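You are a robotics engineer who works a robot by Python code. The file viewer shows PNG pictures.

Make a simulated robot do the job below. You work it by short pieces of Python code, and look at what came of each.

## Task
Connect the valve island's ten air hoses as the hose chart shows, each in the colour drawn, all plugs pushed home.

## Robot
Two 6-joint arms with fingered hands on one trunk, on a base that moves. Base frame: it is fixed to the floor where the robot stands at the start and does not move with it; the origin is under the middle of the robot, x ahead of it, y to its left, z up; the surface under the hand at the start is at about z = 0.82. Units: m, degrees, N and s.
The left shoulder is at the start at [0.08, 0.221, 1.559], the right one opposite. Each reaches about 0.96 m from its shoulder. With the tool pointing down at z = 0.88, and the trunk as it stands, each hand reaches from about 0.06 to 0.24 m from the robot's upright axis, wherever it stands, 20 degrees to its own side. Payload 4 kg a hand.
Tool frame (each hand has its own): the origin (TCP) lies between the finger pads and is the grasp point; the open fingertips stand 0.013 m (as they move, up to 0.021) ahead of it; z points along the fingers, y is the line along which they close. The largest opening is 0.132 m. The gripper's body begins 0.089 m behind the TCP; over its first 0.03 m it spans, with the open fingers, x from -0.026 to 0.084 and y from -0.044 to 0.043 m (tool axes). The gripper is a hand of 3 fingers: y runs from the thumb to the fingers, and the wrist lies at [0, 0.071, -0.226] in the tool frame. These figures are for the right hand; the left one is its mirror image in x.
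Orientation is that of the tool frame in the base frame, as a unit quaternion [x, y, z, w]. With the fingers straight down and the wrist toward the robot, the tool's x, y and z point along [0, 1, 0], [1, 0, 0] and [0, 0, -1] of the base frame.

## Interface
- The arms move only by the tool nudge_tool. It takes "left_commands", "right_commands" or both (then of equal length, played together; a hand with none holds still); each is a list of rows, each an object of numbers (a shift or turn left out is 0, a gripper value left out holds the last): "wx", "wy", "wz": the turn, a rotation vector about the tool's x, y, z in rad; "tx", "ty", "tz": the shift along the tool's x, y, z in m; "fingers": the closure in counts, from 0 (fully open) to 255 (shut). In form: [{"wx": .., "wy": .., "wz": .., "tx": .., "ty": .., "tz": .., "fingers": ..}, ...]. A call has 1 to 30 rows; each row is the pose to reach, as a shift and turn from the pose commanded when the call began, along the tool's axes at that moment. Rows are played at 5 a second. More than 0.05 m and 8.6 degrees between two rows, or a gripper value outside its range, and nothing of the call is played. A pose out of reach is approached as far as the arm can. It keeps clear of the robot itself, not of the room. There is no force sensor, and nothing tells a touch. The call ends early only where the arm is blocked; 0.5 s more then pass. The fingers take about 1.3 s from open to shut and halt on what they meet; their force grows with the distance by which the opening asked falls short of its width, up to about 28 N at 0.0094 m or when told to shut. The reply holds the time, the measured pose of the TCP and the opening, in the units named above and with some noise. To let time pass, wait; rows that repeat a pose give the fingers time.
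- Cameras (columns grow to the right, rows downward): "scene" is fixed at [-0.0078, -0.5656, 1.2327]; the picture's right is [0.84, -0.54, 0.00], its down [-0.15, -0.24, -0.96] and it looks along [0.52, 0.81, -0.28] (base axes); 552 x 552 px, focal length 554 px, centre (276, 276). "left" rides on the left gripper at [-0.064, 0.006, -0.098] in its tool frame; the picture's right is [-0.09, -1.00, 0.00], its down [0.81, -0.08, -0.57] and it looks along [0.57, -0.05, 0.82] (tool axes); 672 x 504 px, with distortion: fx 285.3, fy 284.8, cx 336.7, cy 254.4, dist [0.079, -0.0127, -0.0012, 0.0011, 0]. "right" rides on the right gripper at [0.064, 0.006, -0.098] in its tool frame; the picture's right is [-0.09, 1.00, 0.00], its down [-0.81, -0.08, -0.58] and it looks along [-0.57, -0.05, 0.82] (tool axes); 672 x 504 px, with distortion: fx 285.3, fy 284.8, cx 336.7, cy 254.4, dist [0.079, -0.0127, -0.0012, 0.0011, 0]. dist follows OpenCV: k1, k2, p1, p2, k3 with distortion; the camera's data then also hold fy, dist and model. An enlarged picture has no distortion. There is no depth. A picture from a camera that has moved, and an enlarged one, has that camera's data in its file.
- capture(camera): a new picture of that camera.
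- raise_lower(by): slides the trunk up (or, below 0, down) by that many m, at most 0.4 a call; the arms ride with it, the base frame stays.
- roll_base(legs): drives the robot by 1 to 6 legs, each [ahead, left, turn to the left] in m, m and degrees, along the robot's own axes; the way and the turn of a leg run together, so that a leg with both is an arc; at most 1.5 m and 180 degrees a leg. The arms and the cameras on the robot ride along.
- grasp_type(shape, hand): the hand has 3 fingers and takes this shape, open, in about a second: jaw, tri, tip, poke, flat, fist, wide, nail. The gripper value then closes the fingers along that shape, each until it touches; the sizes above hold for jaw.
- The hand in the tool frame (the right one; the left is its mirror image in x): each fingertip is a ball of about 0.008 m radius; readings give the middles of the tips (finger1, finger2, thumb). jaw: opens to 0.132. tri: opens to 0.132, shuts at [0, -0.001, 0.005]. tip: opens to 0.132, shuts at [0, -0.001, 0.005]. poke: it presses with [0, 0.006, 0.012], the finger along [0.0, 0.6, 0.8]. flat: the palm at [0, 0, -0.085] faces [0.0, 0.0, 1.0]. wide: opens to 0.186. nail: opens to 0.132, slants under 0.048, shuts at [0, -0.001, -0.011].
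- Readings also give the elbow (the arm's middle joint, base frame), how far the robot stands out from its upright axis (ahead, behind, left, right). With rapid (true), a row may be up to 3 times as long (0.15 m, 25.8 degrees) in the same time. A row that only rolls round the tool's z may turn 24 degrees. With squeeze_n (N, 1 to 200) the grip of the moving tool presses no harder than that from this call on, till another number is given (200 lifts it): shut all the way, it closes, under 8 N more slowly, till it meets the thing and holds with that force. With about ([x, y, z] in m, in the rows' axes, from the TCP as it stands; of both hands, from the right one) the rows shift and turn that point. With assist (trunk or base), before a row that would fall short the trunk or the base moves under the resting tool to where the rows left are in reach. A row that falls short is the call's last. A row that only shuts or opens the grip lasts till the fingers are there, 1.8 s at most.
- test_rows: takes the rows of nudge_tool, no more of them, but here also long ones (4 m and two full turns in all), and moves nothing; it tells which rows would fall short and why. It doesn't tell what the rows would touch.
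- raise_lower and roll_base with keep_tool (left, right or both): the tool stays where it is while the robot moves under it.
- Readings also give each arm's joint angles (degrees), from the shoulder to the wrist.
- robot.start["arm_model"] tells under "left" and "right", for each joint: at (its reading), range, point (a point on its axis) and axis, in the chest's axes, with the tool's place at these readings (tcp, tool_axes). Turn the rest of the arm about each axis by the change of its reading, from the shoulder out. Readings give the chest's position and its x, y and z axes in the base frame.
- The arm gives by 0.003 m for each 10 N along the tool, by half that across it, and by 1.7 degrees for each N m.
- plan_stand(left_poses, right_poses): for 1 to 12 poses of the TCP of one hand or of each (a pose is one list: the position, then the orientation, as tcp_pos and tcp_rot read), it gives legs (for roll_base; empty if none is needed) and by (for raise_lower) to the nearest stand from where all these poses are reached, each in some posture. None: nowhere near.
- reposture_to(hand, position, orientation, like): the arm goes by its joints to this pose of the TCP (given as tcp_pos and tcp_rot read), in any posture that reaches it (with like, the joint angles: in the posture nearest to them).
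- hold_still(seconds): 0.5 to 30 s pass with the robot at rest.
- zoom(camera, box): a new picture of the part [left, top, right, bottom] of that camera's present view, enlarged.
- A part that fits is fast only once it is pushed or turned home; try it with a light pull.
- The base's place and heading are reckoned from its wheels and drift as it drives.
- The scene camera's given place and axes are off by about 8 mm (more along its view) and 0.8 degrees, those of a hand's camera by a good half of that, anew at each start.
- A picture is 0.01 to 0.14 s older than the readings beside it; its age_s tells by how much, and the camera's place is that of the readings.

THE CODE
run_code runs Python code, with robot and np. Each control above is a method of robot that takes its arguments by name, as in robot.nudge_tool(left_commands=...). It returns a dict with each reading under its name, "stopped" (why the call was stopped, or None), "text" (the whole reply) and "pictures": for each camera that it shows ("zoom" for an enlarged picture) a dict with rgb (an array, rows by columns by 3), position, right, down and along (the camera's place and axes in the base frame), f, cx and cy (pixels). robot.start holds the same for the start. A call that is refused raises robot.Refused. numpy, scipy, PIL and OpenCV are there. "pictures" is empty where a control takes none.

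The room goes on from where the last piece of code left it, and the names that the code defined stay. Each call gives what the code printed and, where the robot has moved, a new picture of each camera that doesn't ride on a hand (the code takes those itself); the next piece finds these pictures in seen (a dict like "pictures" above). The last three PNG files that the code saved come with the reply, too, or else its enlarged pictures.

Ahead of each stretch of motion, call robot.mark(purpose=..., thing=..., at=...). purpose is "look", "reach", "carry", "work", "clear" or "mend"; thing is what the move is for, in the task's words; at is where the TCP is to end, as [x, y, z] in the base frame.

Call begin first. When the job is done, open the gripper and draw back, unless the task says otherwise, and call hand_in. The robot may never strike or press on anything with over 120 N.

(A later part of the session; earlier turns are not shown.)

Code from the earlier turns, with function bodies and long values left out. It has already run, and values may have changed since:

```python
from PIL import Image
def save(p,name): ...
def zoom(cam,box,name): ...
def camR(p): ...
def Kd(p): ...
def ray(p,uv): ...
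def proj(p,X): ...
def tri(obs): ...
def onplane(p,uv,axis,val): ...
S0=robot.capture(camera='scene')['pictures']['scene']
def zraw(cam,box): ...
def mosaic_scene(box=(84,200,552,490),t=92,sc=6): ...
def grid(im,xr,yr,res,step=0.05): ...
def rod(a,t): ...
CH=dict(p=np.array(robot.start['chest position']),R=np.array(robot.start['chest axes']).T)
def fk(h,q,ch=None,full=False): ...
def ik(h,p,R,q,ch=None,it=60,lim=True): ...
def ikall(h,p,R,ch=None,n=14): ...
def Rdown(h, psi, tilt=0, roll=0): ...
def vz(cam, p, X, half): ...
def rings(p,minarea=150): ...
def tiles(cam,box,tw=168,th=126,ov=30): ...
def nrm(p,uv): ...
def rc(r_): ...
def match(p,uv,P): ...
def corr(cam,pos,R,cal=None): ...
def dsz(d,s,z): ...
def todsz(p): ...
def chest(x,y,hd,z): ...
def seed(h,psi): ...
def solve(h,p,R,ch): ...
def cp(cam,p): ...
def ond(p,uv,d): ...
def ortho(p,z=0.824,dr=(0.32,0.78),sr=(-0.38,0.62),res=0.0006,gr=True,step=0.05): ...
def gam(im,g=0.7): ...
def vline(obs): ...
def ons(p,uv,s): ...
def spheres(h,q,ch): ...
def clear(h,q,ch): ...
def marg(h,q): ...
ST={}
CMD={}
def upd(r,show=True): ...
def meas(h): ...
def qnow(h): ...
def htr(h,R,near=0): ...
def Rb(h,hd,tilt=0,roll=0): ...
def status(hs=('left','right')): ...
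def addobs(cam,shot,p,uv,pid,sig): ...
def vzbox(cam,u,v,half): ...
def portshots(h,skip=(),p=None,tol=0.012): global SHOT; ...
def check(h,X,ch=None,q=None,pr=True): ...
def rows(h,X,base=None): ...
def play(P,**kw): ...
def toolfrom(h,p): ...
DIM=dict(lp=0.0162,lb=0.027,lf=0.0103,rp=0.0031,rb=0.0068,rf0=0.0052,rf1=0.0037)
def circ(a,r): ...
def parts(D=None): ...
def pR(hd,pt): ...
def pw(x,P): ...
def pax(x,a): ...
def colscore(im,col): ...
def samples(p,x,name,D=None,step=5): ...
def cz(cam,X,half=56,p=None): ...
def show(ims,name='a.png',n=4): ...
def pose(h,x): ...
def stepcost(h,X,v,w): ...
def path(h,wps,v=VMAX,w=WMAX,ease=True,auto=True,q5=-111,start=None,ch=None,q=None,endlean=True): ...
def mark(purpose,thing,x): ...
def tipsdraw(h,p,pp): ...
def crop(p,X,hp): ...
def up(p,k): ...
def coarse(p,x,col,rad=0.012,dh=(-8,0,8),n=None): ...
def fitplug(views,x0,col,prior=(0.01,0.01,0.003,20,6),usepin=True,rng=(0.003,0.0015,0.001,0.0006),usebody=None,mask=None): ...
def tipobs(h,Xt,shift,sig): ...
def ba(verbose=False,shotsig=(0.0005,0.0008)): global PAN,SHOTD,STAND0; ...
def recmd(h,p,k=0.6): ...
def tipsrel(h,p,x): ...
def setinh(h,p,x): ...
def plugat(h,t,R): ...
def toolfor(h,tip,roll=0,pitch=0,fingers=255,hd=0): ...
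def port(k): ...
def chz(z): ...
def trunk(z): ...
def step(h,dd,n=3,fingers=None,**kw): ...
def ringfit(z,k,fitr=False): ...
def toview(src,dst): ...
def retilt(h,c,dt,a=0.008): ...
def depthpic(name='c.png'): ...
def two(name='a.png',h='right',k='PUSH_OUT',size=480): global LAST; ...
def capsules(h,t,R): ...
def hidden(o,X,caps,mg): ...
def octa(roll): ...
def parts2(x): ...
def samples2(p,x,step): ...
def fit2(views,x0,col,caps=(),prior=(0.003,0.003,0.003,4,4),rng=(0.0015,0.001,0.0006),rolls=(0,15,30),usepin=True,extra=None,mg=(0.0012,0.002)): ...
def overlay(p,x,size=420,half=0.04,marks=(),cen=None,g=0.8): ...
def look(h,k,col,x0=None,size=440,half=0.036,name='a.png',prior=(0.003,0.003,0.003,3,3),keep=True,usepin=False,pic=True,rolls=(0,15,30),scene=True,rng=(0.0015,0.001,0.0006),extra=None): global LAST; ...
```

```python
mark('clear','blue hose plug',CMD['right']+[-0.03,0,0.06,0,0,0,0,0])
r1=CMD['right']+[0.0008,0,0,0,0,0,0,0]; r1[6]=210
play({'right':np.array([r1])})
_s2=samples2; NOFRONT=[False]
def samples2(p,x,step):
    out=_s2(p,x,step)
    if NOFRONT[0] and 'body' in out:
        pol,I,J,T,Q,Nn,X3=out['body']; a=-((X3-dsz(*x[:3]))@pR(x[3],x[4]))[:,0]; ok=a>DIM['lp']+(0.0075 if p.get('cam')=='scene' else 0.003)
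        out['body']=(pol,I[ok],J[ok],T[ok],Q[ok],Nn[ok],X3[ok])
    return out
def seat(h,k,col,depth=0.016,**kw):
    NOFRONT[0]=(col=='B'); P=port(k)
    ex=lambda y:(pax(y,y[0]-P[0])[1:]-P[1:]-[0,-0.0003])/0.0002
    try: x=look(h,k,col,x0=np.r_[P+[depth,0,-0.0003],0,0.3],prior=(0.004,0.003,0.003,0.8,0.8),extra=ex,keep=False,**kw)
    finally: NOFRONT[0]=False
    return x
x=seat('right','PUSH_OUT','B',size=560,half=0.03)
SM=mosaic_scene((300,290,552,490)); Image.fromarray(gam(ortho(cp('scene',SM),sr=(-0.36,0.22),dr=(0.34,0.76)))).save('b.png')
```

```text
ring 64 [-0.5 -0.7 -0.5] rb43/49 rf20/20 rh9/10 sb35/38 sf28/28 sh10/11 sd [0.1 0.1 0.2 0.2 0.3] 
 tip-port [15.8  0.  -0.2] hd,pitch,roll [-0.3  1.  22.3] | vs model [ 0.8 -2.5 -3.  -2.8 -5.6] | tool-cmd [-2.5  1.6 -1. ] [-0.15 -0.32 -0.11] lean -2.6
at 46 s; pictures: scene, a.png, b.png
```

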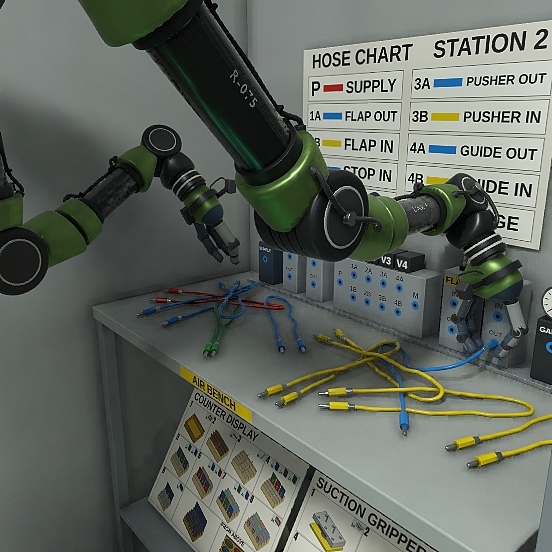

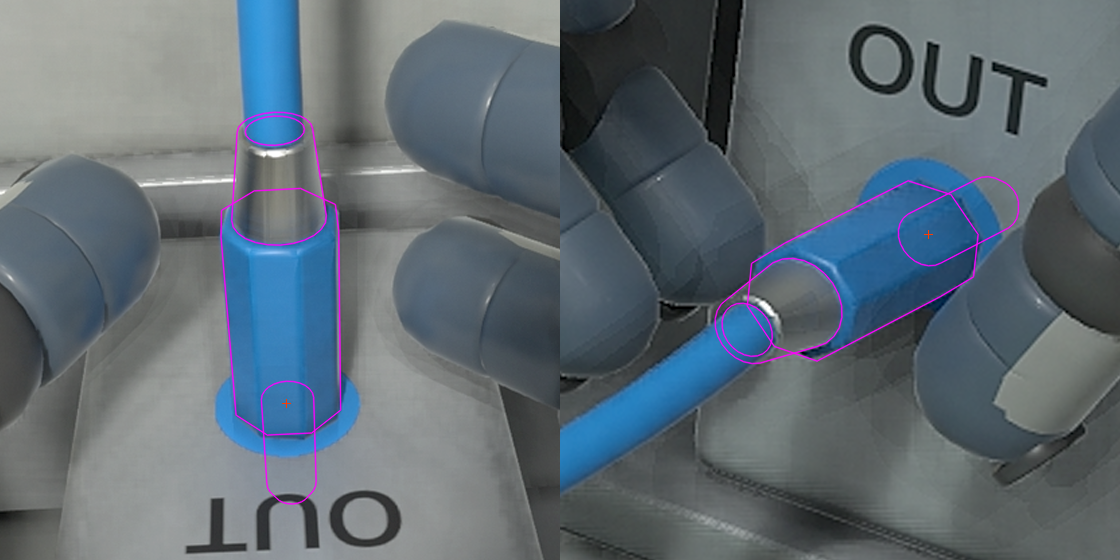

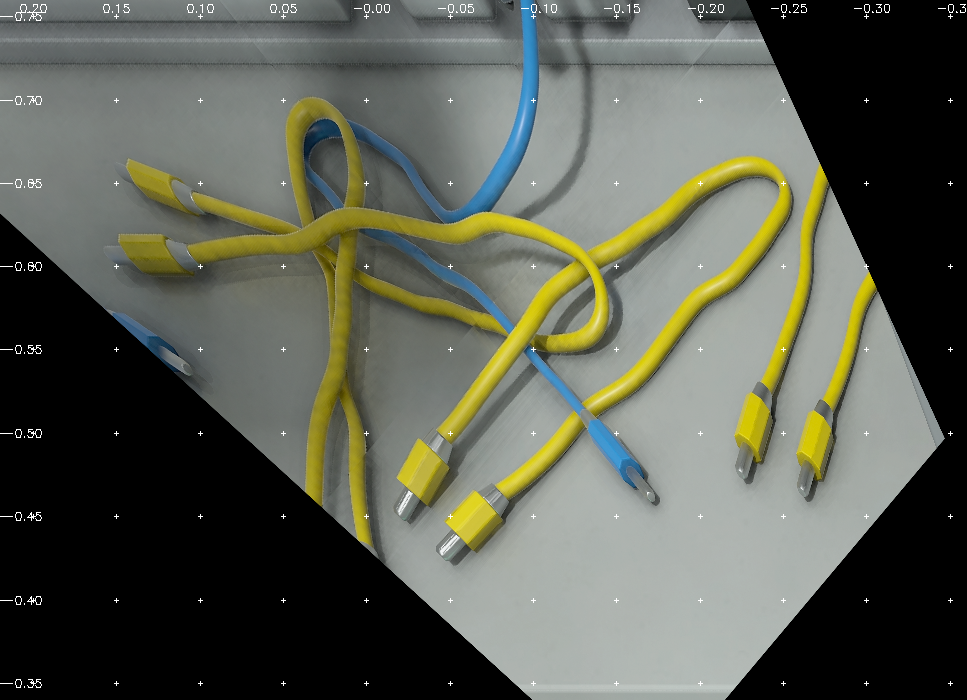

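```python
DONE={'PUSH_OUT':'B'}
AG=0.039; ZG=0.8352; OPEN=208
def rebase(h,p=None,k=1.0):
    p=p or robot.capture(camera=h)['pictures'][h]; t,R=toolfrom(h,p); e=todsz(0.5*(t+meas(h)[0])-pose(h,CMD[h])[0]); CMD[h][:3]+=k*e; return e
def near(a,ref): return (a-ref+180)%360-180+ref
def graspx(h,x,hd=None,tilt=None):
    g=pax(x,AG); hd=near(x[3],-60 if h=='right' else 120) if hd is None else hd
    return np.array([g[0],g[1],ZG,hd,np.clip(x[4]+3,-4,4) if tilt is None else tilt,0,OPEN,0])
def go(P,force=False,**kw):
    for h,X in P.items():
        b,Q=check(h,X); assert force or not b
    return play(P,**kw)
def measure(h,x0,col,size=400,rad=0.008,scene=True,prior=(0.006,0.006,0.0015,8,5),dh=(-8,0,8),name='a.png'):
    p=robot.capture(camera=h)['pictures'][h]; t,R=toolfrom(h,p); x0=np.array(x0[:5],float); X=dsz(*pax(x0,0.027))
    zr=cz(h,X,half=66,p=p); zs=cz('scene',X,half=46,p=S0); x1=coarse(zr,x0,col,rad=rad,dh=dh); caps=capsules(h,t,R)
    x,info=fit2([zr,zs] if scene else [zr],x1,col,caps,prior=prior,rng=(0.002,0.0012,0.0007),rolls=(22.5,0))
    print(info,'\n plug',x.round(4),'centre z',pax(x,0.0288)[2].round(4)); show([overlay(zr,x,size,0.05),overlay(zs,x,size,0.05)],name)
    global LAST; LAST=dict(p=p,zr=zr,zs=zs,x=x,t=t,R=R); return x
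rebase('right')
xY=np.array([0.653,0.143,0.8265,71,-3]); G=graspx('right',xY); c=CMD['right'].copy()
mark('reach','yellow hose plug',G)
X=path('right',[c+[-0.006,0,0.028,0,3,0,0,0],[0.655,-0.08,0.915,15,5,0,OPEN],G+[0,-0.01,0.06,-5,0,0,0,0],G+[0,0,0.038,0,0,0,0,0]]); 
b,Q=check('right',X); check('right',np.array([X[-1],G]),chz(1.35),Q[-1]); assert not b
play({'right':X}); trunk(1.35)
xY=measure('right',xY,'Y')
```

```text
right 12 rows; unreachable [] margin 18@2 clear 0.043@0 q end [ -28.   26.   74.  -29.  -72. -131.] max dq 12.0
right 2 rows; unreachable [] margin 36@0 clear 0.099@1 q end [ -28.   26.   75.  -29.  -74. -132.] max dq 5.0
left after trunk [0.1 0.9 1.6] 1.3486
right after trunk [ 0.6 -3.   2.5] 1.3486
rp30/30 rb51/81 rf17/17 rh0/9 sp3/18 sb39/69 sf7/25 sh3/11 sd [0.1 0.1 0.1 0.2 0.3] 
 plug [ 0.6517  0.1441  0.8278 69.1588  0.6273 19.3421] centre z 0.8275
at 51 s; pictures: scene, a.png
```

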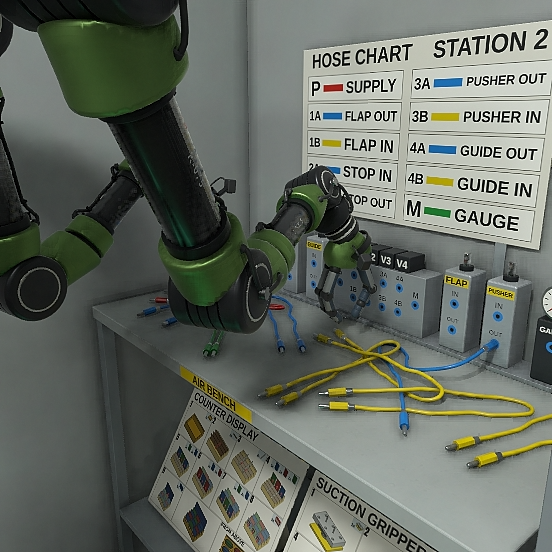

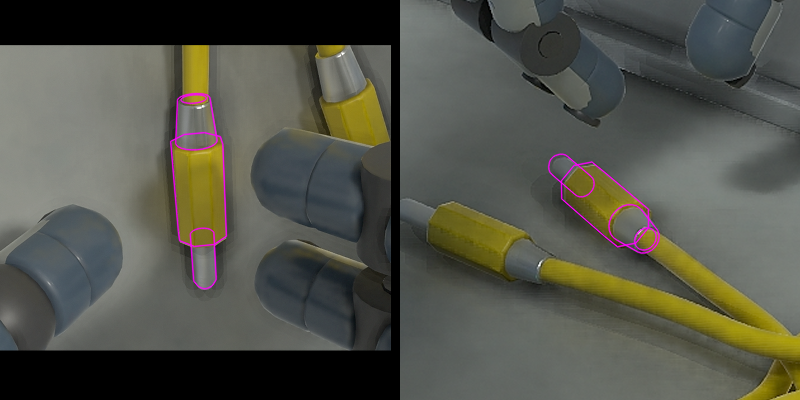

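```python
def grab(h,x,hd=None,tilt=None,dz=0,sq=28,op=None,off=(0,0)):
    G=graspx(h,x,near(x[3],CMD[h][3]) if hd is None else hd,tilt); t=todsz(LAST['t']); c=CMD[h]
    if op is not None: G[6]=op
    G[:2]+=c[:2]-t[:2]+np.array(off)/1000; G[2]+=c[2]-0.5*(t[2]+meas(h)[0][2])+dz/1000
    X=path(h,[G+[0,0,0.016,0,0,0,0,0],G],v=0.016,auto=False); G2=G.copy(); G2[6]=255
    go({h:np.vstack([X,G,G2])},squeeze_n=sq); print('z',meas(h)[0][2].round(4),ST[h+'_fingertips'],ST[h+'_gripper_width'])
def inhand(h,col,x0=None,size=400,scene=True,prior=(0.003,0.003,0.002,5,4),other=False,name='a.png'):
    p=robot.capture(camera=h)['pictures'][h]; t,R=toolfrom(h,p); x0=plugat(h,t,R) if x0 is None else np.array(x0[:5]); X=dsz(*pax(x0,0.027))
    zr=cz(h,X,half=80,p=p); zs=cz('scene',X,half=46,p=S0); V=[zr]+([zs] if scene else [])
    if other: o='left' if h=='right' else 'right'; V.append(cz(o,X,half=42))
    x,info=fit2(V,x0,col,capsules(h,t,R),prior=prior,rng=(0.002,0.0012,0.0007),rolls=(22.5,7,37)); print(info); setinh(h,p,x); print('tips',tipsrel(h,p,x).round(1).tolist(),'roll',x[5].round(0))
    show([overlay(v,x,size,0.036) for v in V],name)
    global LAST; LAST=dict(p=p,zr=zr,zs=zs,x=x,t=t,R=R); return x
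grab('right',xY)
x=inhand('right','Y',xY)
```

```text
right 7 rows; unreachable [] margin 37@0 clear 0.094@4 q end [ -27.   24.   78.  -28.  -73. -130.] max dq 2.0
z 0.8359 [[0.0121, 0.0118, 0.0049], [-0.0122, 0.0125, 0.006], [0.0004, -0.0121, 0.0051]] 0.0039
rp23/23 rb20/41 rf5/13 rh7/7 sb18/20 sf0/1 sh2/2 sd [0.1 0.2 0.2 0.3 0.3]
in hand: tip [-39.3  -0.9  10.7] dir [-0.998 -0.035  0.057]
tips [[52.1, 10.8, 2.9], [27.8, 12.4, 3.2], [39.5, -12.7, 3.3]] roll 16.0
at 53 s; pictures: scene, a.png
```

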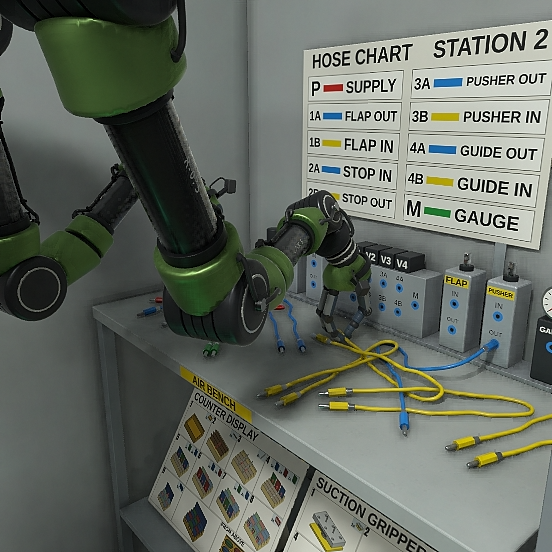

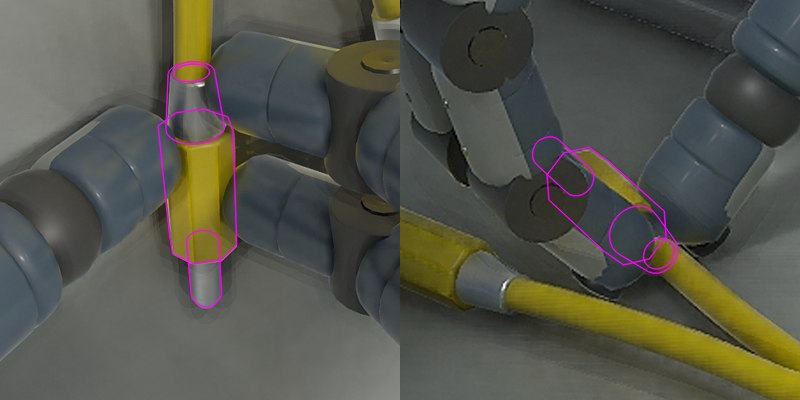

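```python
AIM=np.array([0,0,-0.0004]); PITCH=0.4
def prepose(h,k,roll=0,gap=0.010): return toolfor(h,port(k)+AIM-[gap,0,0],roll=roll*(1 if h=='right' else -1),pitch=PITCH)
rebase('right',LAST['p']); c=CMD['right'].copy(); pre=prepose('right','3B',14); print(pre)
mark('carry','yellow hose plug to 3B',pre)
X=path('right',[c+[0,0,0.02,0,0,0,0,0],[0.655,0.10,0.875,25,4,8,255],pre],v=0.02)
go({'right':X}); print(ST['right_fingertips'])
x=look('right','3B','Y',usepin=True,keep=False,prior=(0.002,0.002,0.002,1.5,1.5),rolls=(22,7,37))
```

```text
[  0.6834   0.0924   0.8747   1.1885   4.0385  14.     255.       0.    ]
right 12 rows; unreachable [] margin 11@11 clear 0.057@11 q end [ -22.   41.   59.  -26. -104.  -74.] max dq 6.0
[[0.0122, 0.0029, 0.0024], [-0.0122, 0.0014, 0.0027], [0.0005, 0.0025, -0.0017]]
Traceback (most recent call last):
  File "code61", line 8, in <module>
    x=look('right','3B','Y',usepin=True,keep=False,prior=(0.002,0.002,0.002,1.5,1.5),rolls=(22,7,37))
  File "code51", line 8, in look
    x,info=fit2([zr,zs] if scene else [zr],xm if x0 is None else x0,col,capsules(h,t,R),prior=prior,usepin=usepin,rolls=rolls,rng=rng,extra=extra)
           ~~~~^^^^^^^^^^^^^^^^^^^^^^^^^^^^^^^^^^^^^^^^^^^^^^^^^^^^^^^^^^^^^^^^^^^^^^^^^^^^^^^^^^^^^^^^^^^^^^^^^^^^^^^^^^^^^^^^^^^^^^^^^^^^^^^^^^^
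  File "code50", line 72, in fit2
    s=least_squares(f,x,x_scale=np.r_[1e-3,1e-3,1e-3,1,1,5]); x=s.x
  File "code50", line 71, in f
    e=np.concatenate(r); return np.r_[0.8*np.sign(e)*np.sqrt(np.log1p(e*e)),np.r_[pax(y,0.0288)-c0,y[3:5]-x0[3:5]]/prior,(y[5]-rl)/15,extra(y) if extra else []]
ValueError: need at least one array to concatenate
at 56 s; pictures: scene, 280_zoom.png, 281_zoom.png
```

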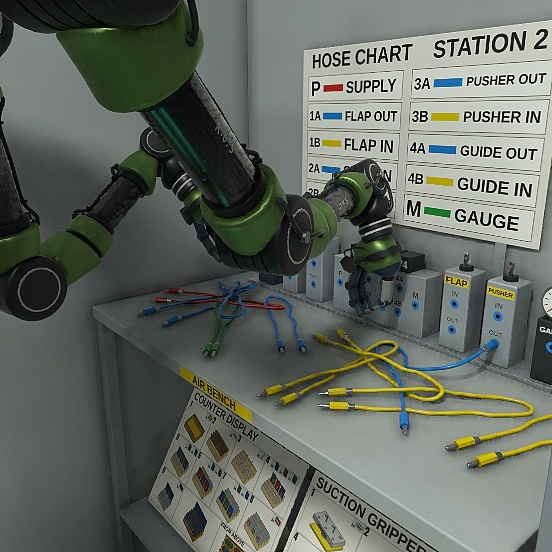

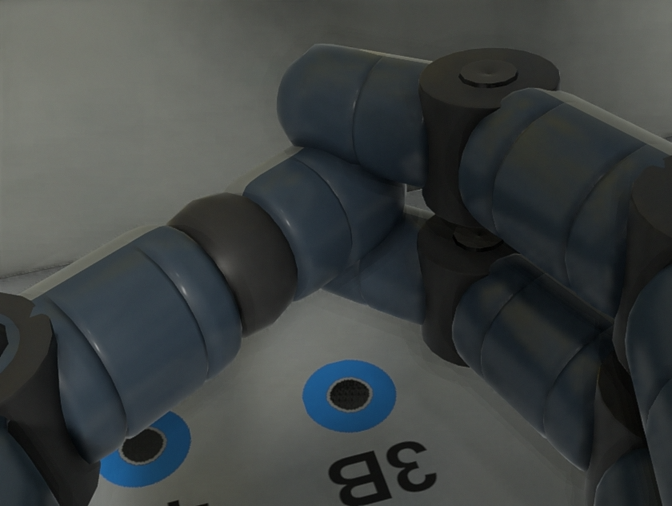

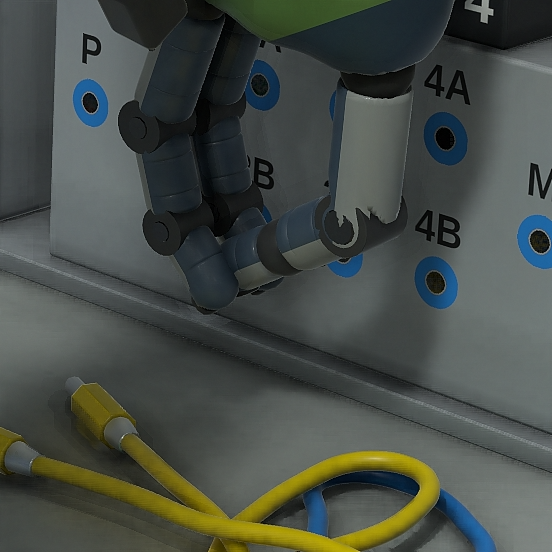

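```python
G=graspx('right',xY,69); mark('mend','yellow hose plug',G)
X=path('right',[[0.655,0.10,0.878,35,4,6,OPEN],G+[0,0,0.036,0,0,0,0,0]]); go({'right':X})
xY=measure('right',xY,'Y',name='b.png')
grab('right',xY,tilt=1.5,dz=-1.5,sq=8)
x=inhand('right','Y',xY)
```

```text
right 11 rows; unreachable [] margin 11@0 clear 0.061@0 q end [ -27.   25.   83.  -27.  -78. -132.] max dq 6.0
rp26/28 rb49/80 rf6/18 rh8/9 sp10/16 sb54/66 sf14/26 sh10/11 sd [0.1 0.1 0.1 0.1 0.2] 
 plug [ 0.6566  0.1408  0.8274 64.4595  0.2099 22.4914] centre z 0.8273
right 6 rows; unreachable [] margin 36@0 clear 0.097@3 q end [ -28.   26.   75.  -31.  -76. -125.] max dq 4.0
z 0.8351 [[0.0116, 0.0116, 0.0047], [-0.0127, 0.0127, 0.0057], [0.0006, -0.0149, 0.004]] 0.0078
rp24/25 rb24/46 rf14/15 rh2/8 sp7/7 sb20/20 sf9/9 sh3/4 sd [0.1 0.1 0.1 0.2 0.3]
in hand: tip [-38.2  -1.3   8.4] dir [-0.999 -0.033  0.02 ]
tips [[50.3, 11.3, 2.7], [26.0, 13.2, 2.2], [38.4, -14.8, 3.6]] roll 21.0
at 61 s; pictures: scene, b.png, a.png
```

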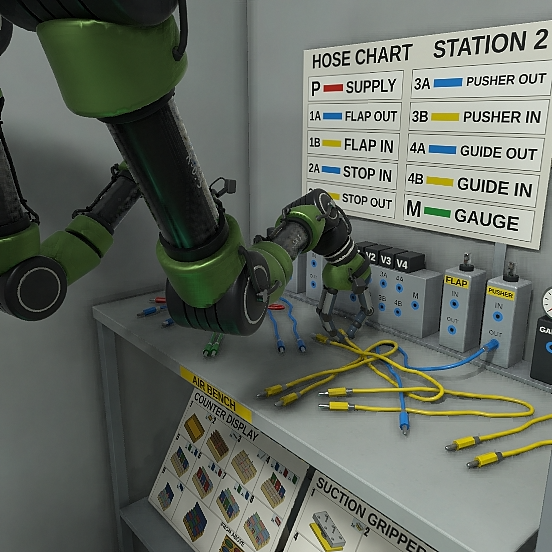

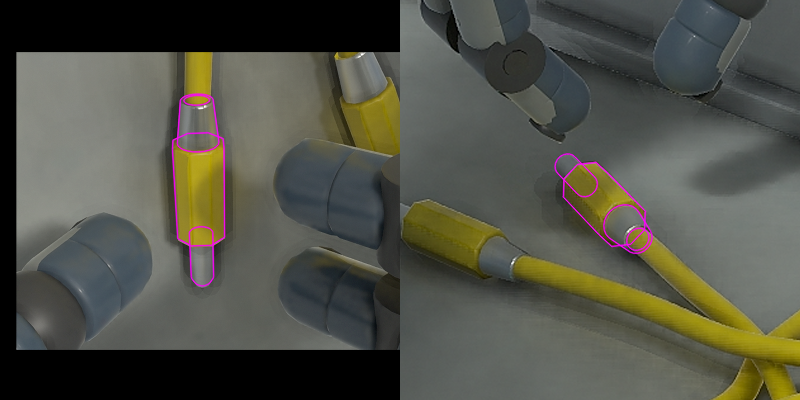

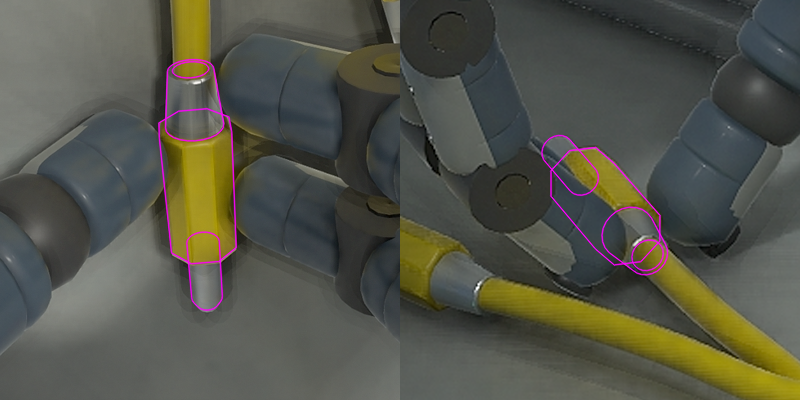

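```python
c=CMD['right'].copy(); dz=lambda v:np.r_[0,0,v/1000,0,0,0,0,0]
play({'right':np.array([c+dz(1.2),c+dz(1.8),c+dz(2.2),c+dz(6),c+dz(12)])}); print(ST['right_fingertips'],ST['right_gripper_width'])
x=inhand('right','Y')
```

```text
[[0.0123, 0.0101, 0.0047], [-0.0123, 0.0114, 0.0059], [0.0003, -0.0118, 0.0031]] 0.0075
rp25/25 rb34/39 rf6/10 rh2/8 sp4/4 sb16/16 sf0/3 sh2/2 sd [0.1 0.1 0.1 0.2 0.3]
in hand: tip [-37.9  -1.2   7.4] dir [-0.999 -0.03   0.018]
tips [[50.5, 9.8, 1.8], [26.0, 11.8, 1.0], [37.9, -11.8, 3.5]] roll 14.0
at 62 s; pictures: scene, a.png
```

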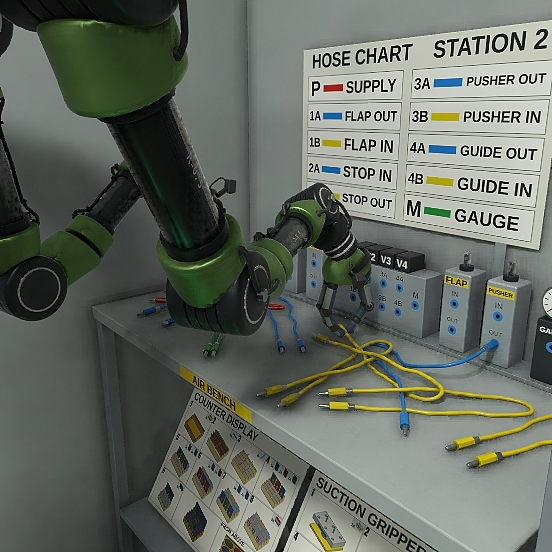

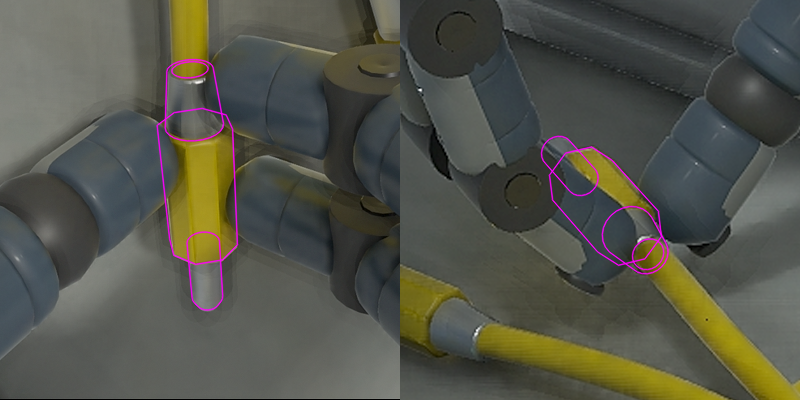

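```python
def held(h): T=np.array(ST[h+'_fingertips']); return T[:2,1].mean()-T[2,1]>0.017
rebase('right',LAST['p']); c=CMD['right'].copy(); pre=prepose('right','3B',14); print(pre)
mark('carry','yellow hose plug to 3B',pre)
X=path('right',[c+[0.002,0,0.016,-3,0,0,0,0],[0.657,0.10,0.875,25,3,8,255],pre],v=0.02)
go({'right':X}); print(ST['right_fingertips']); assert held('right')
x=look('right','3B','Y',usepin=True,keep=False,prior=(0.002,0.002,0.002,1.5,1.5),rolls=(22,7,37),size=520)
```

```text
[  0.6852   0.0934   0.8731   1.3971   1.822   14.     255.       0.    ]
right 11 rows; unreachable [] margin 11@10 clear 0.046@10 q end [ -21.   43.   55.  -26. -104.  -74.] max dq 6.0
[[0.0115, 0.0035, 0.0044], [-0.0126, 0.0028, 0.0041], [0.0004, -0.005, 0.0022]]
Traceback (most recent call last):
  File "code64", line 6, in <module>
    go({'right':X}); print(ST['right_fingertips']); assert held('right')
                                                           ~~~~^^^^^^^^^
AssertionError
at 65 s; pictures: scene
```

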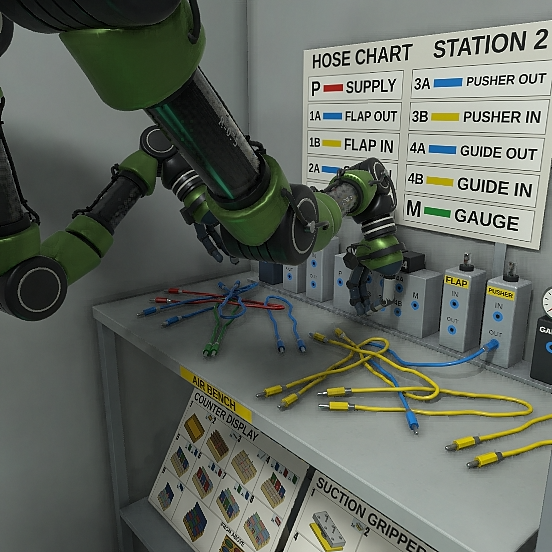

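```python
SM=mosaic_scene((250,290,552,490)); Image.fromarray(gam(ortho(cp('scene',SM),z=0.828,sr=(-0.36,0.26),dr=(0.34,0.76)))).save('b.png')
Image.fromarray(gam(SM['rgb'][100:900,:1500])).save('a.png')
save(robot.capture(camera='left')['pictures']['left'],'c.png')
```

```text
at 65 s; pictures: b.png, a.png, c.png
```

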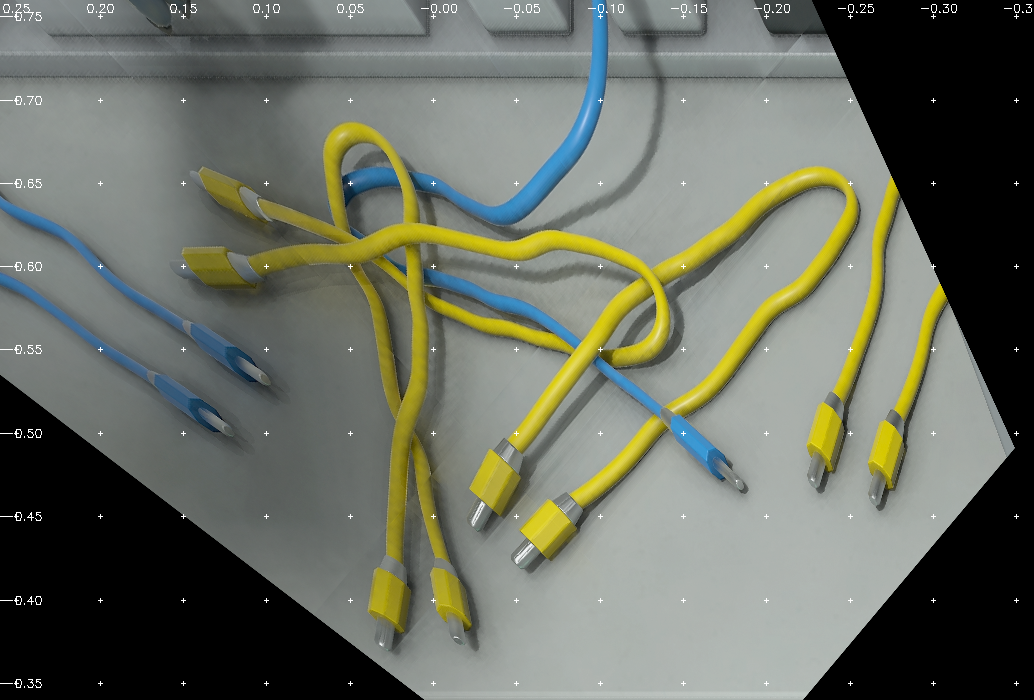

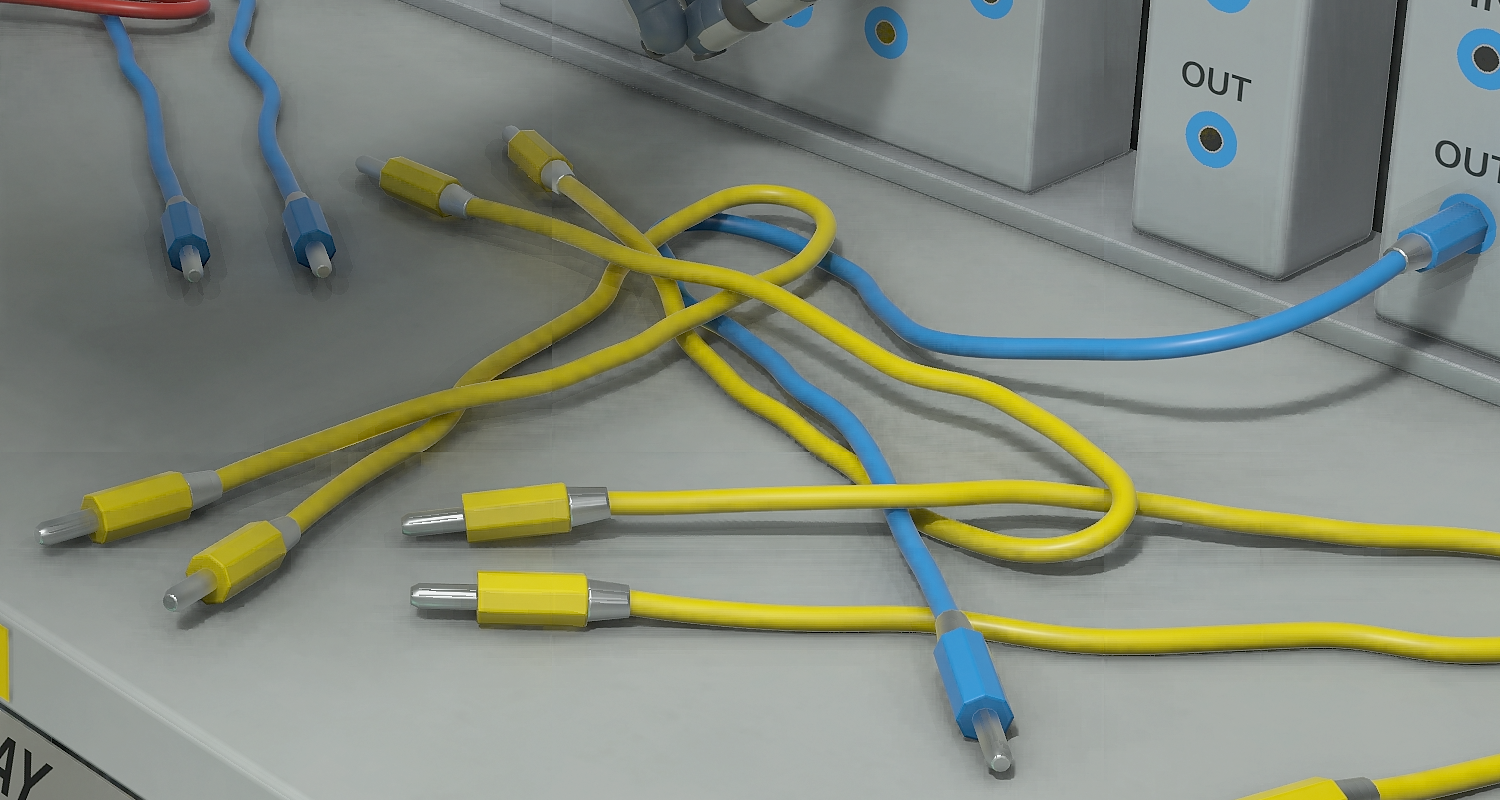

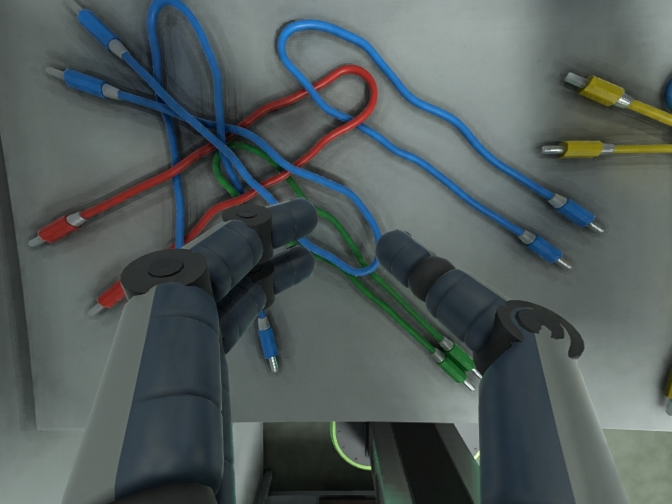

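```python
pl_=robot.capture(camera='left')['pictures']['left']; x0=np.array([0.601,0.152,0.8255,89,-6]); X_=dsz(*pax(x0,0.027))
zs=cz('scene',X_,half=46,p=S0); zl=cz('left',X_,half=48,p=pl_)
xY,info=fit2([zl,zs],coarse(zl,x0,'Y'),'Y',prior=(0.006,0.006,0.002,8,6),rng=(0.003,0.0015,0.0008)); print(xY,info,pax(xY,0.0375))
G=graspx('right',xY,xY[3]); mark('reach','yellow hose plug',G)
X=path('right',[[0.64,0.10,0.885,45,3,6,OPEN],G+[0,0,0.036,0,0,0,0,0]]); go({'right':X})
xY=measure('right',xY,'Y',prior=(0.006,0.006,0.003,8,6)); print(pax(xY,0.0375))
```

```text
[ 0.6     0.1563  0.8272 88.0262 -2.1995 21.9115] lp61/75 lb78/132 sp7/26 sb61/75 sf9/23 sh10/10 sd [0.  0.1 0.1 0.1 0.2] [0.5987 0.1189 0.8286]
right 13 rows; unreachable [] margin 11@0 clear 0.051@0 q end [ -29.   20.   91.  -19.  -76. -150.] max dq 7.0
rp20/29 rb37/81 rf1/18 rh0/10 sp15/26 sb61/76 sf8/22 sh10/10 sd [0.1 0.1 0.1 0.2 0.2] 
 plug [ 0.6004  0.1577  0.8269 89.1358 -1.5131 14.5339] centre z 0.8277
[0.5998 0.1202 0.8279]
at 68 s; pictures: scene, a.png
```

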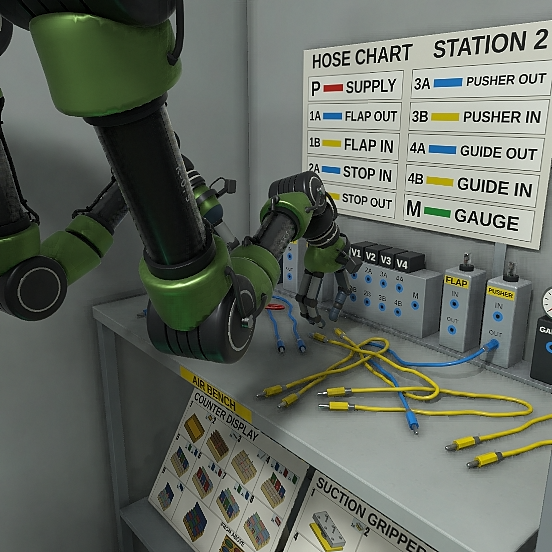

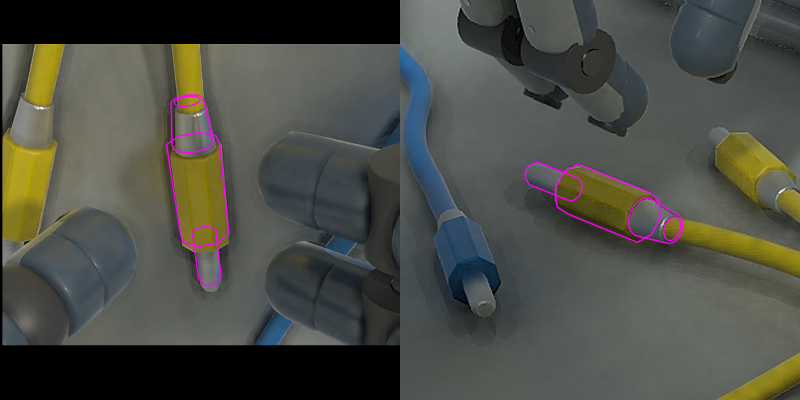

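```python
def measure(h,x0,col,size=360,rad=0.008,scene=True,prior=(0.006,0.006,0.002,8,5),dh=(-8,0,8),name='a.png'):
    p=robot.capture(camera=h)['pictures'][h]; t,R=toolfrom(h,p); x0=np.array(x0[:5],float); X=dsz(*pax(x0,0.027))
    zr=cz(h,X,half=66,p=p); zs=cz('scene',X,half=46,p=S0); x1=coarse(zr,x0,col,rad=rad,dh=dh); caps=capsules(h,t,R)
    xs,info=fit2([zr,zs] if scene else [zr],x1,col,caps,prior=prior,rng=(0.002,0.0012,0.0007),rolls=(22.5,))
    x,info2=fit2([zr],xs,col,caps,prior=(0.003,0.003,0.0001,3,0.2),rng=(0.0015,0.001,0.0006))
    print(info,'|',info2,'\n plug',x.round(4),'centre z',pax(x,0.0288)[2].round(4)); show([overlay(zr,x,size,0.05),overlay(zs,xs,size,0.05)],name)
    global LAST; LAST=dict(p=p,zr=zr,zs=zs,x=x,t=t,R=R); return x
xY=measure('right',xY,'Y',name='b.png')
AG=0.030
grab('right',xY,tilt=-0.5,dz=-0.7,sq=12)
c=CMD['right'].copy(); mark('carry','yellow hose plug to PUSHER IN',[0.69,-0.14,0.92])
play({'right':np.array([c+dz(1.0),c+dz(2),c+dz(7),c+dz(15)])}); print(ST['right_fingertips'],ST['right_gripper_width'])
x0=xY.copy(); x0[2]+=0.014; x=inhand('right','Y',x0)
```

```text
rp21/29 rb35/81 rf0/17 rh0/10 sp15/26 sb67/76 sf15/22 sh7/10 sd [0.1 0.1 0.1 0.2 0.2] | rp28/28 rb55/80 rf6/17 rh9/9 sd [0.1 0.1 0.1 0.2 0.2] 
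 plug [ 0.6004  0.1594  0.8271 88.3299 -1.3684 25.9363] centre z 0.8277
right 7 rows; unreachable [] margin 22@0 clear 0.098@4 q end [ -30.   20.   85.  -21.  -71. -147.] max dq 2.0
z 0.8351 [[0.0123, 0.0131, 0.0061], [-0.0122, 0.0124, 0.0059], [0.0003, -0.0138, 0.0052]] 0.0076
[[0.0123, 0.0122, 0.005], [-0.0116, 0.0123, 0.0052], [0.0001, -0.0114, 0.0028]] 0.0093
rp27/27 rb33/36 rf13/13 rh1/9 sb7/10 sf3/6 sh5/10 sd [0.1 0.1 0.2 0.2 0.3]
in hand: tip [-30.1   0.3   6.8] dir [-1.     0.008 -0.009]
tips [[42.3, 12.2, 2.2], [18.4, 12.1, 1.8], [30.2, -11.5, 4.2]] roll 28.0
at 72 s; pictures: scene, b.png, a.png
```

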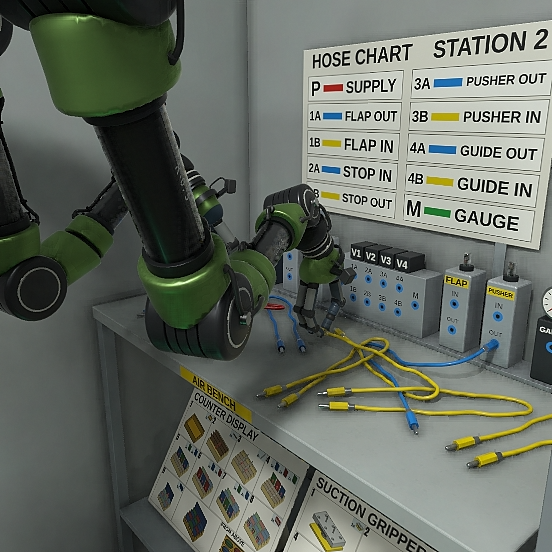

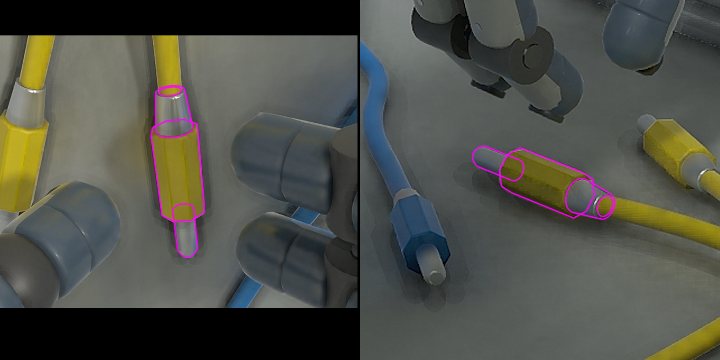

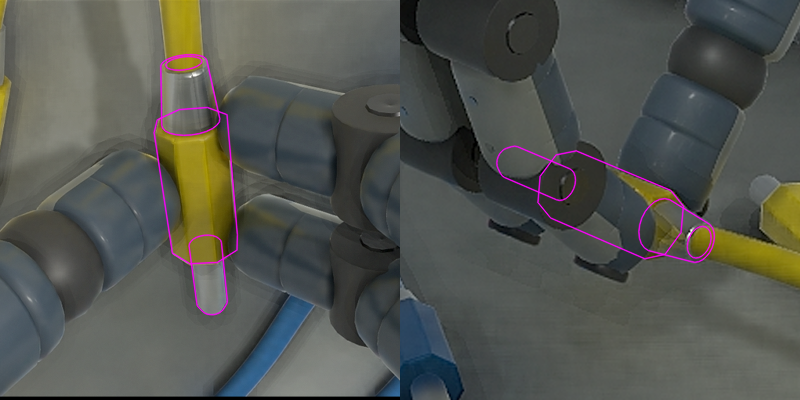

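```python
za=LAST['zr']; upd(robot.hold_still(seconds=2)); print(ST['right_fingertips'])
x=inhand('right','Y'); A=za['rgb'];B=toview(LAST['zr'],za)
show([gam(np.dstack([A[...,0],B[...,0],B[...,0]])[:,150:520])],'b.png')
```

```text
[[0.0123, 0.0122, 0.005], [-0.0116, 0.0123, 0.0052], [0.0001, -0.0114, 0.0028]]
rp26/26 rb31/35 rf13/13 rh0/9 sb6/10 sf3/6 sh6/10 sd [0.1 0.1 0.2 0.2 0.3]
in hand: tip [-30.1   0.3   6.8] dir [-1.     0.008 -0.009]
tips [[42.3, 12.2, 2.3], [18.4, 12.1, 1.9], [30.2, -11.5, 4.2]] roll 28.0
at 74 s; pictures: scene, a.png, b.png
```

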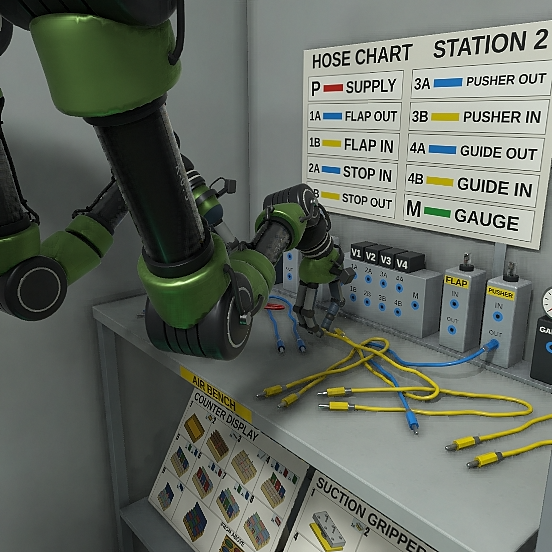

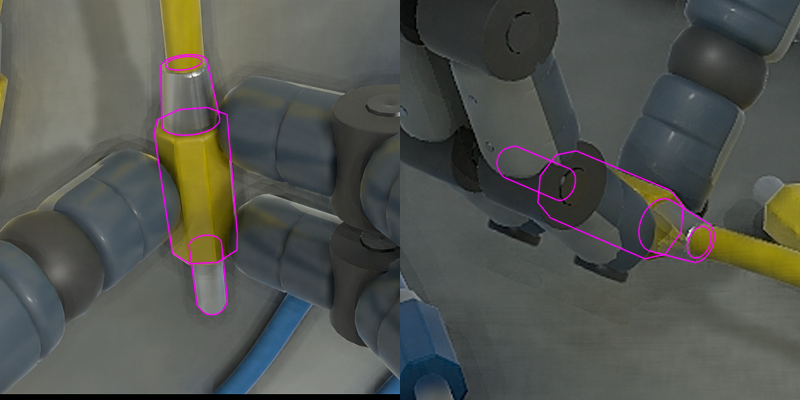

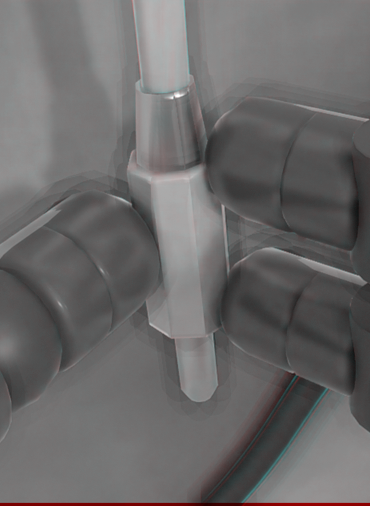

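```python
rebase('right',LAST['p']); c=CMD['right'].copy(); pre=prepose('right','PUSH_IN',0); print(pre)
X=path('right',[[0.605,0.11,0.895,75,0,0,255],[0.635,0.0,0.935,35,0,0,255],pre+[-0.015,0.015,0.006,6,0,0,0,0],pre],v=0.032,w=7); print(X[:,7].round(0))
go({'right':X}); print(ST['right_fingertips']); assert held('right')
x=look('right','PUSH_IN','Y',usepin=True,keep=False,prior=(0.002,0.002,0.002,1.5,1.5),rolls=(22,7,37),size=520)
```

```text
[  0.6928  -0.1404   0.9216  -0.4394  -0.1407   0.     255.       0.    ]
[0. 0. 0. 0. 0. 0. 0. 0. 0. 0. 0. 0. 0. 0. 0.]
right 15 rows; unreachable [] margin 8@13 clear 0.029@14 q end [  -5.   39.   68.  -42. -107.  -97.] max dq 6.0
[[0.0123, 0.0122, 0.005], [-0.0116, 0.0123, 0.0052], [-0.0001, -0.0123, 0.0042]]
ring 90 [ 0.  -1.8  0.1] rp26/26 rb26/36 rf13/16 rh1/9 sb30/33 sf7/28 sh12/12 sd [0.1 0.1 0.2 0.2 0.3] 
 tip-port [-12.8  -1.4  -0.7] hd,pitch,roll [-0.7 -2.1 26.9] | vs model [-0.9 -0.6 -0.1 -0.9 -2.1] | tool-cmd [-1.9 -0.9 -0. ] [ 0.18 -0.35 -0.22] lean -2.8
at 78 s; pictures: scene, a.png
```

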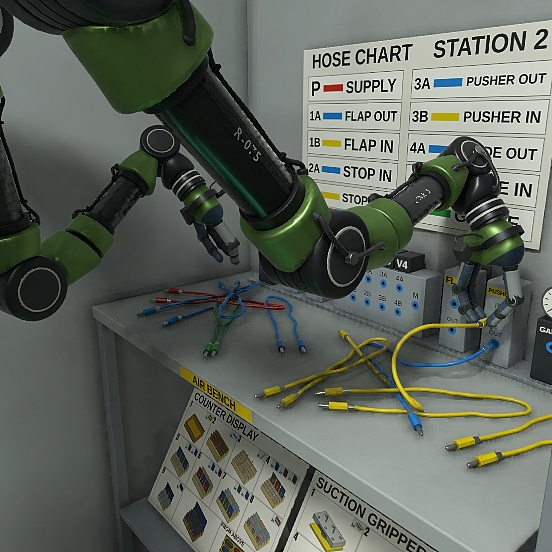

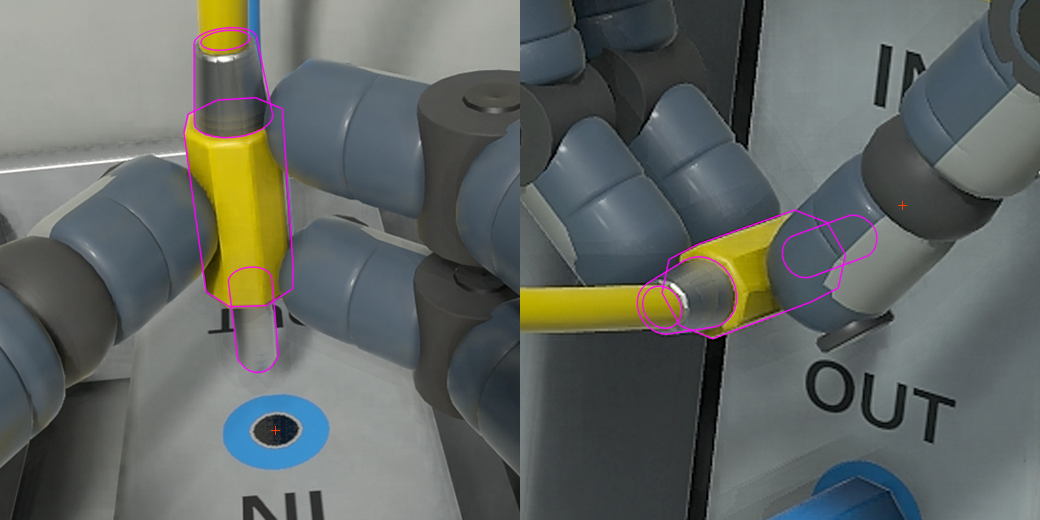

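```python
x=look('right','PUSH_IN','Y',x0=x,usepin=True,keep=True,prior=(0.002,0.002,0.002,3,3),pic=False)
def aligned(h,k,x,depth,pitch=PITCH,aim=AIM):
    # commanded pose that puts the measured plug x on the port's axis at this depth
    c=CMD[h].copy(); y=c.copy(); y[3]-=x[3]; y[4]+=pitch-x[4]
    want=port(k)+aim+[depth,0,depth*np.radians(pitch)]
    y[:3]+=(want-x[:3])-(plugat(h,*pose(h,y))[:3]-plugat(h,*pose(h,c))[:3]); return y
dd=lambda a=0,b=0,c=0:np.r_[a/1000,b/1000,c/1000,0,0,0,0,0]
y=aligned('right','PUSH_IN',x,0); print(y-CMD['right'])
mark('work','yellow hose plug into PUSHER IN',y+dd(16))
play({'right':np.array([y+dd(v) for v in(-7,-3,0,3,6,8.5,10.5)])}); print(ST['right_fingertips'])
x=look('right','PUSH_IN','Y',keep=False,prior=(0.003,0.002,0.002,2,2),rolls=(27,))
```

```text
ring 90 [ 0.  -1.8  0.1] rp23/25 rb36/39 rf13/16 rh1/9 sb30/35 sf6/28 sh12/12 sd [0.1 0.1 0.2 0.2 0.3] 
 tip-port [-12.8  -1.5  -0.6] hd,pitch,roll [-0.7 -2.  29.3] | vs model [-0.9 -0.6  0.  -0.9 -2.1] | tool-cmd [-1.9 -0.9 -0. ] [ 0.18 -0.35 -0.22] lean -2.8
[ 0.0125  0.0011 -0.0011  0.6829  2.4323  0.      0.      0.    ]
[[0.0123, 0.0122, 0.005], [-0.0122, 0.0106, 0.0051], [-0.0001, -0.0123, 0.0042]]
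ring 54 [-0.9 -1.3 -0.7] rb36/36 rf2/14 rh8/9 sb33/36 sf6/27 sh11/11 sd [0.1 0.2 0.2 0.3 0.3] 
 tip-port [ 8.6  0.  -0.2] hd,pitch,roll [-0.6  1.4 28. ] | vs model [ 0.1 -0.3  0.2 -0.4  1. ] | tool-cmd [-3.8 -0.5 -0. ] [-0.04 -0.39 -0.23] lean -2.3
at 79 s; pictures: scene, a.png
```

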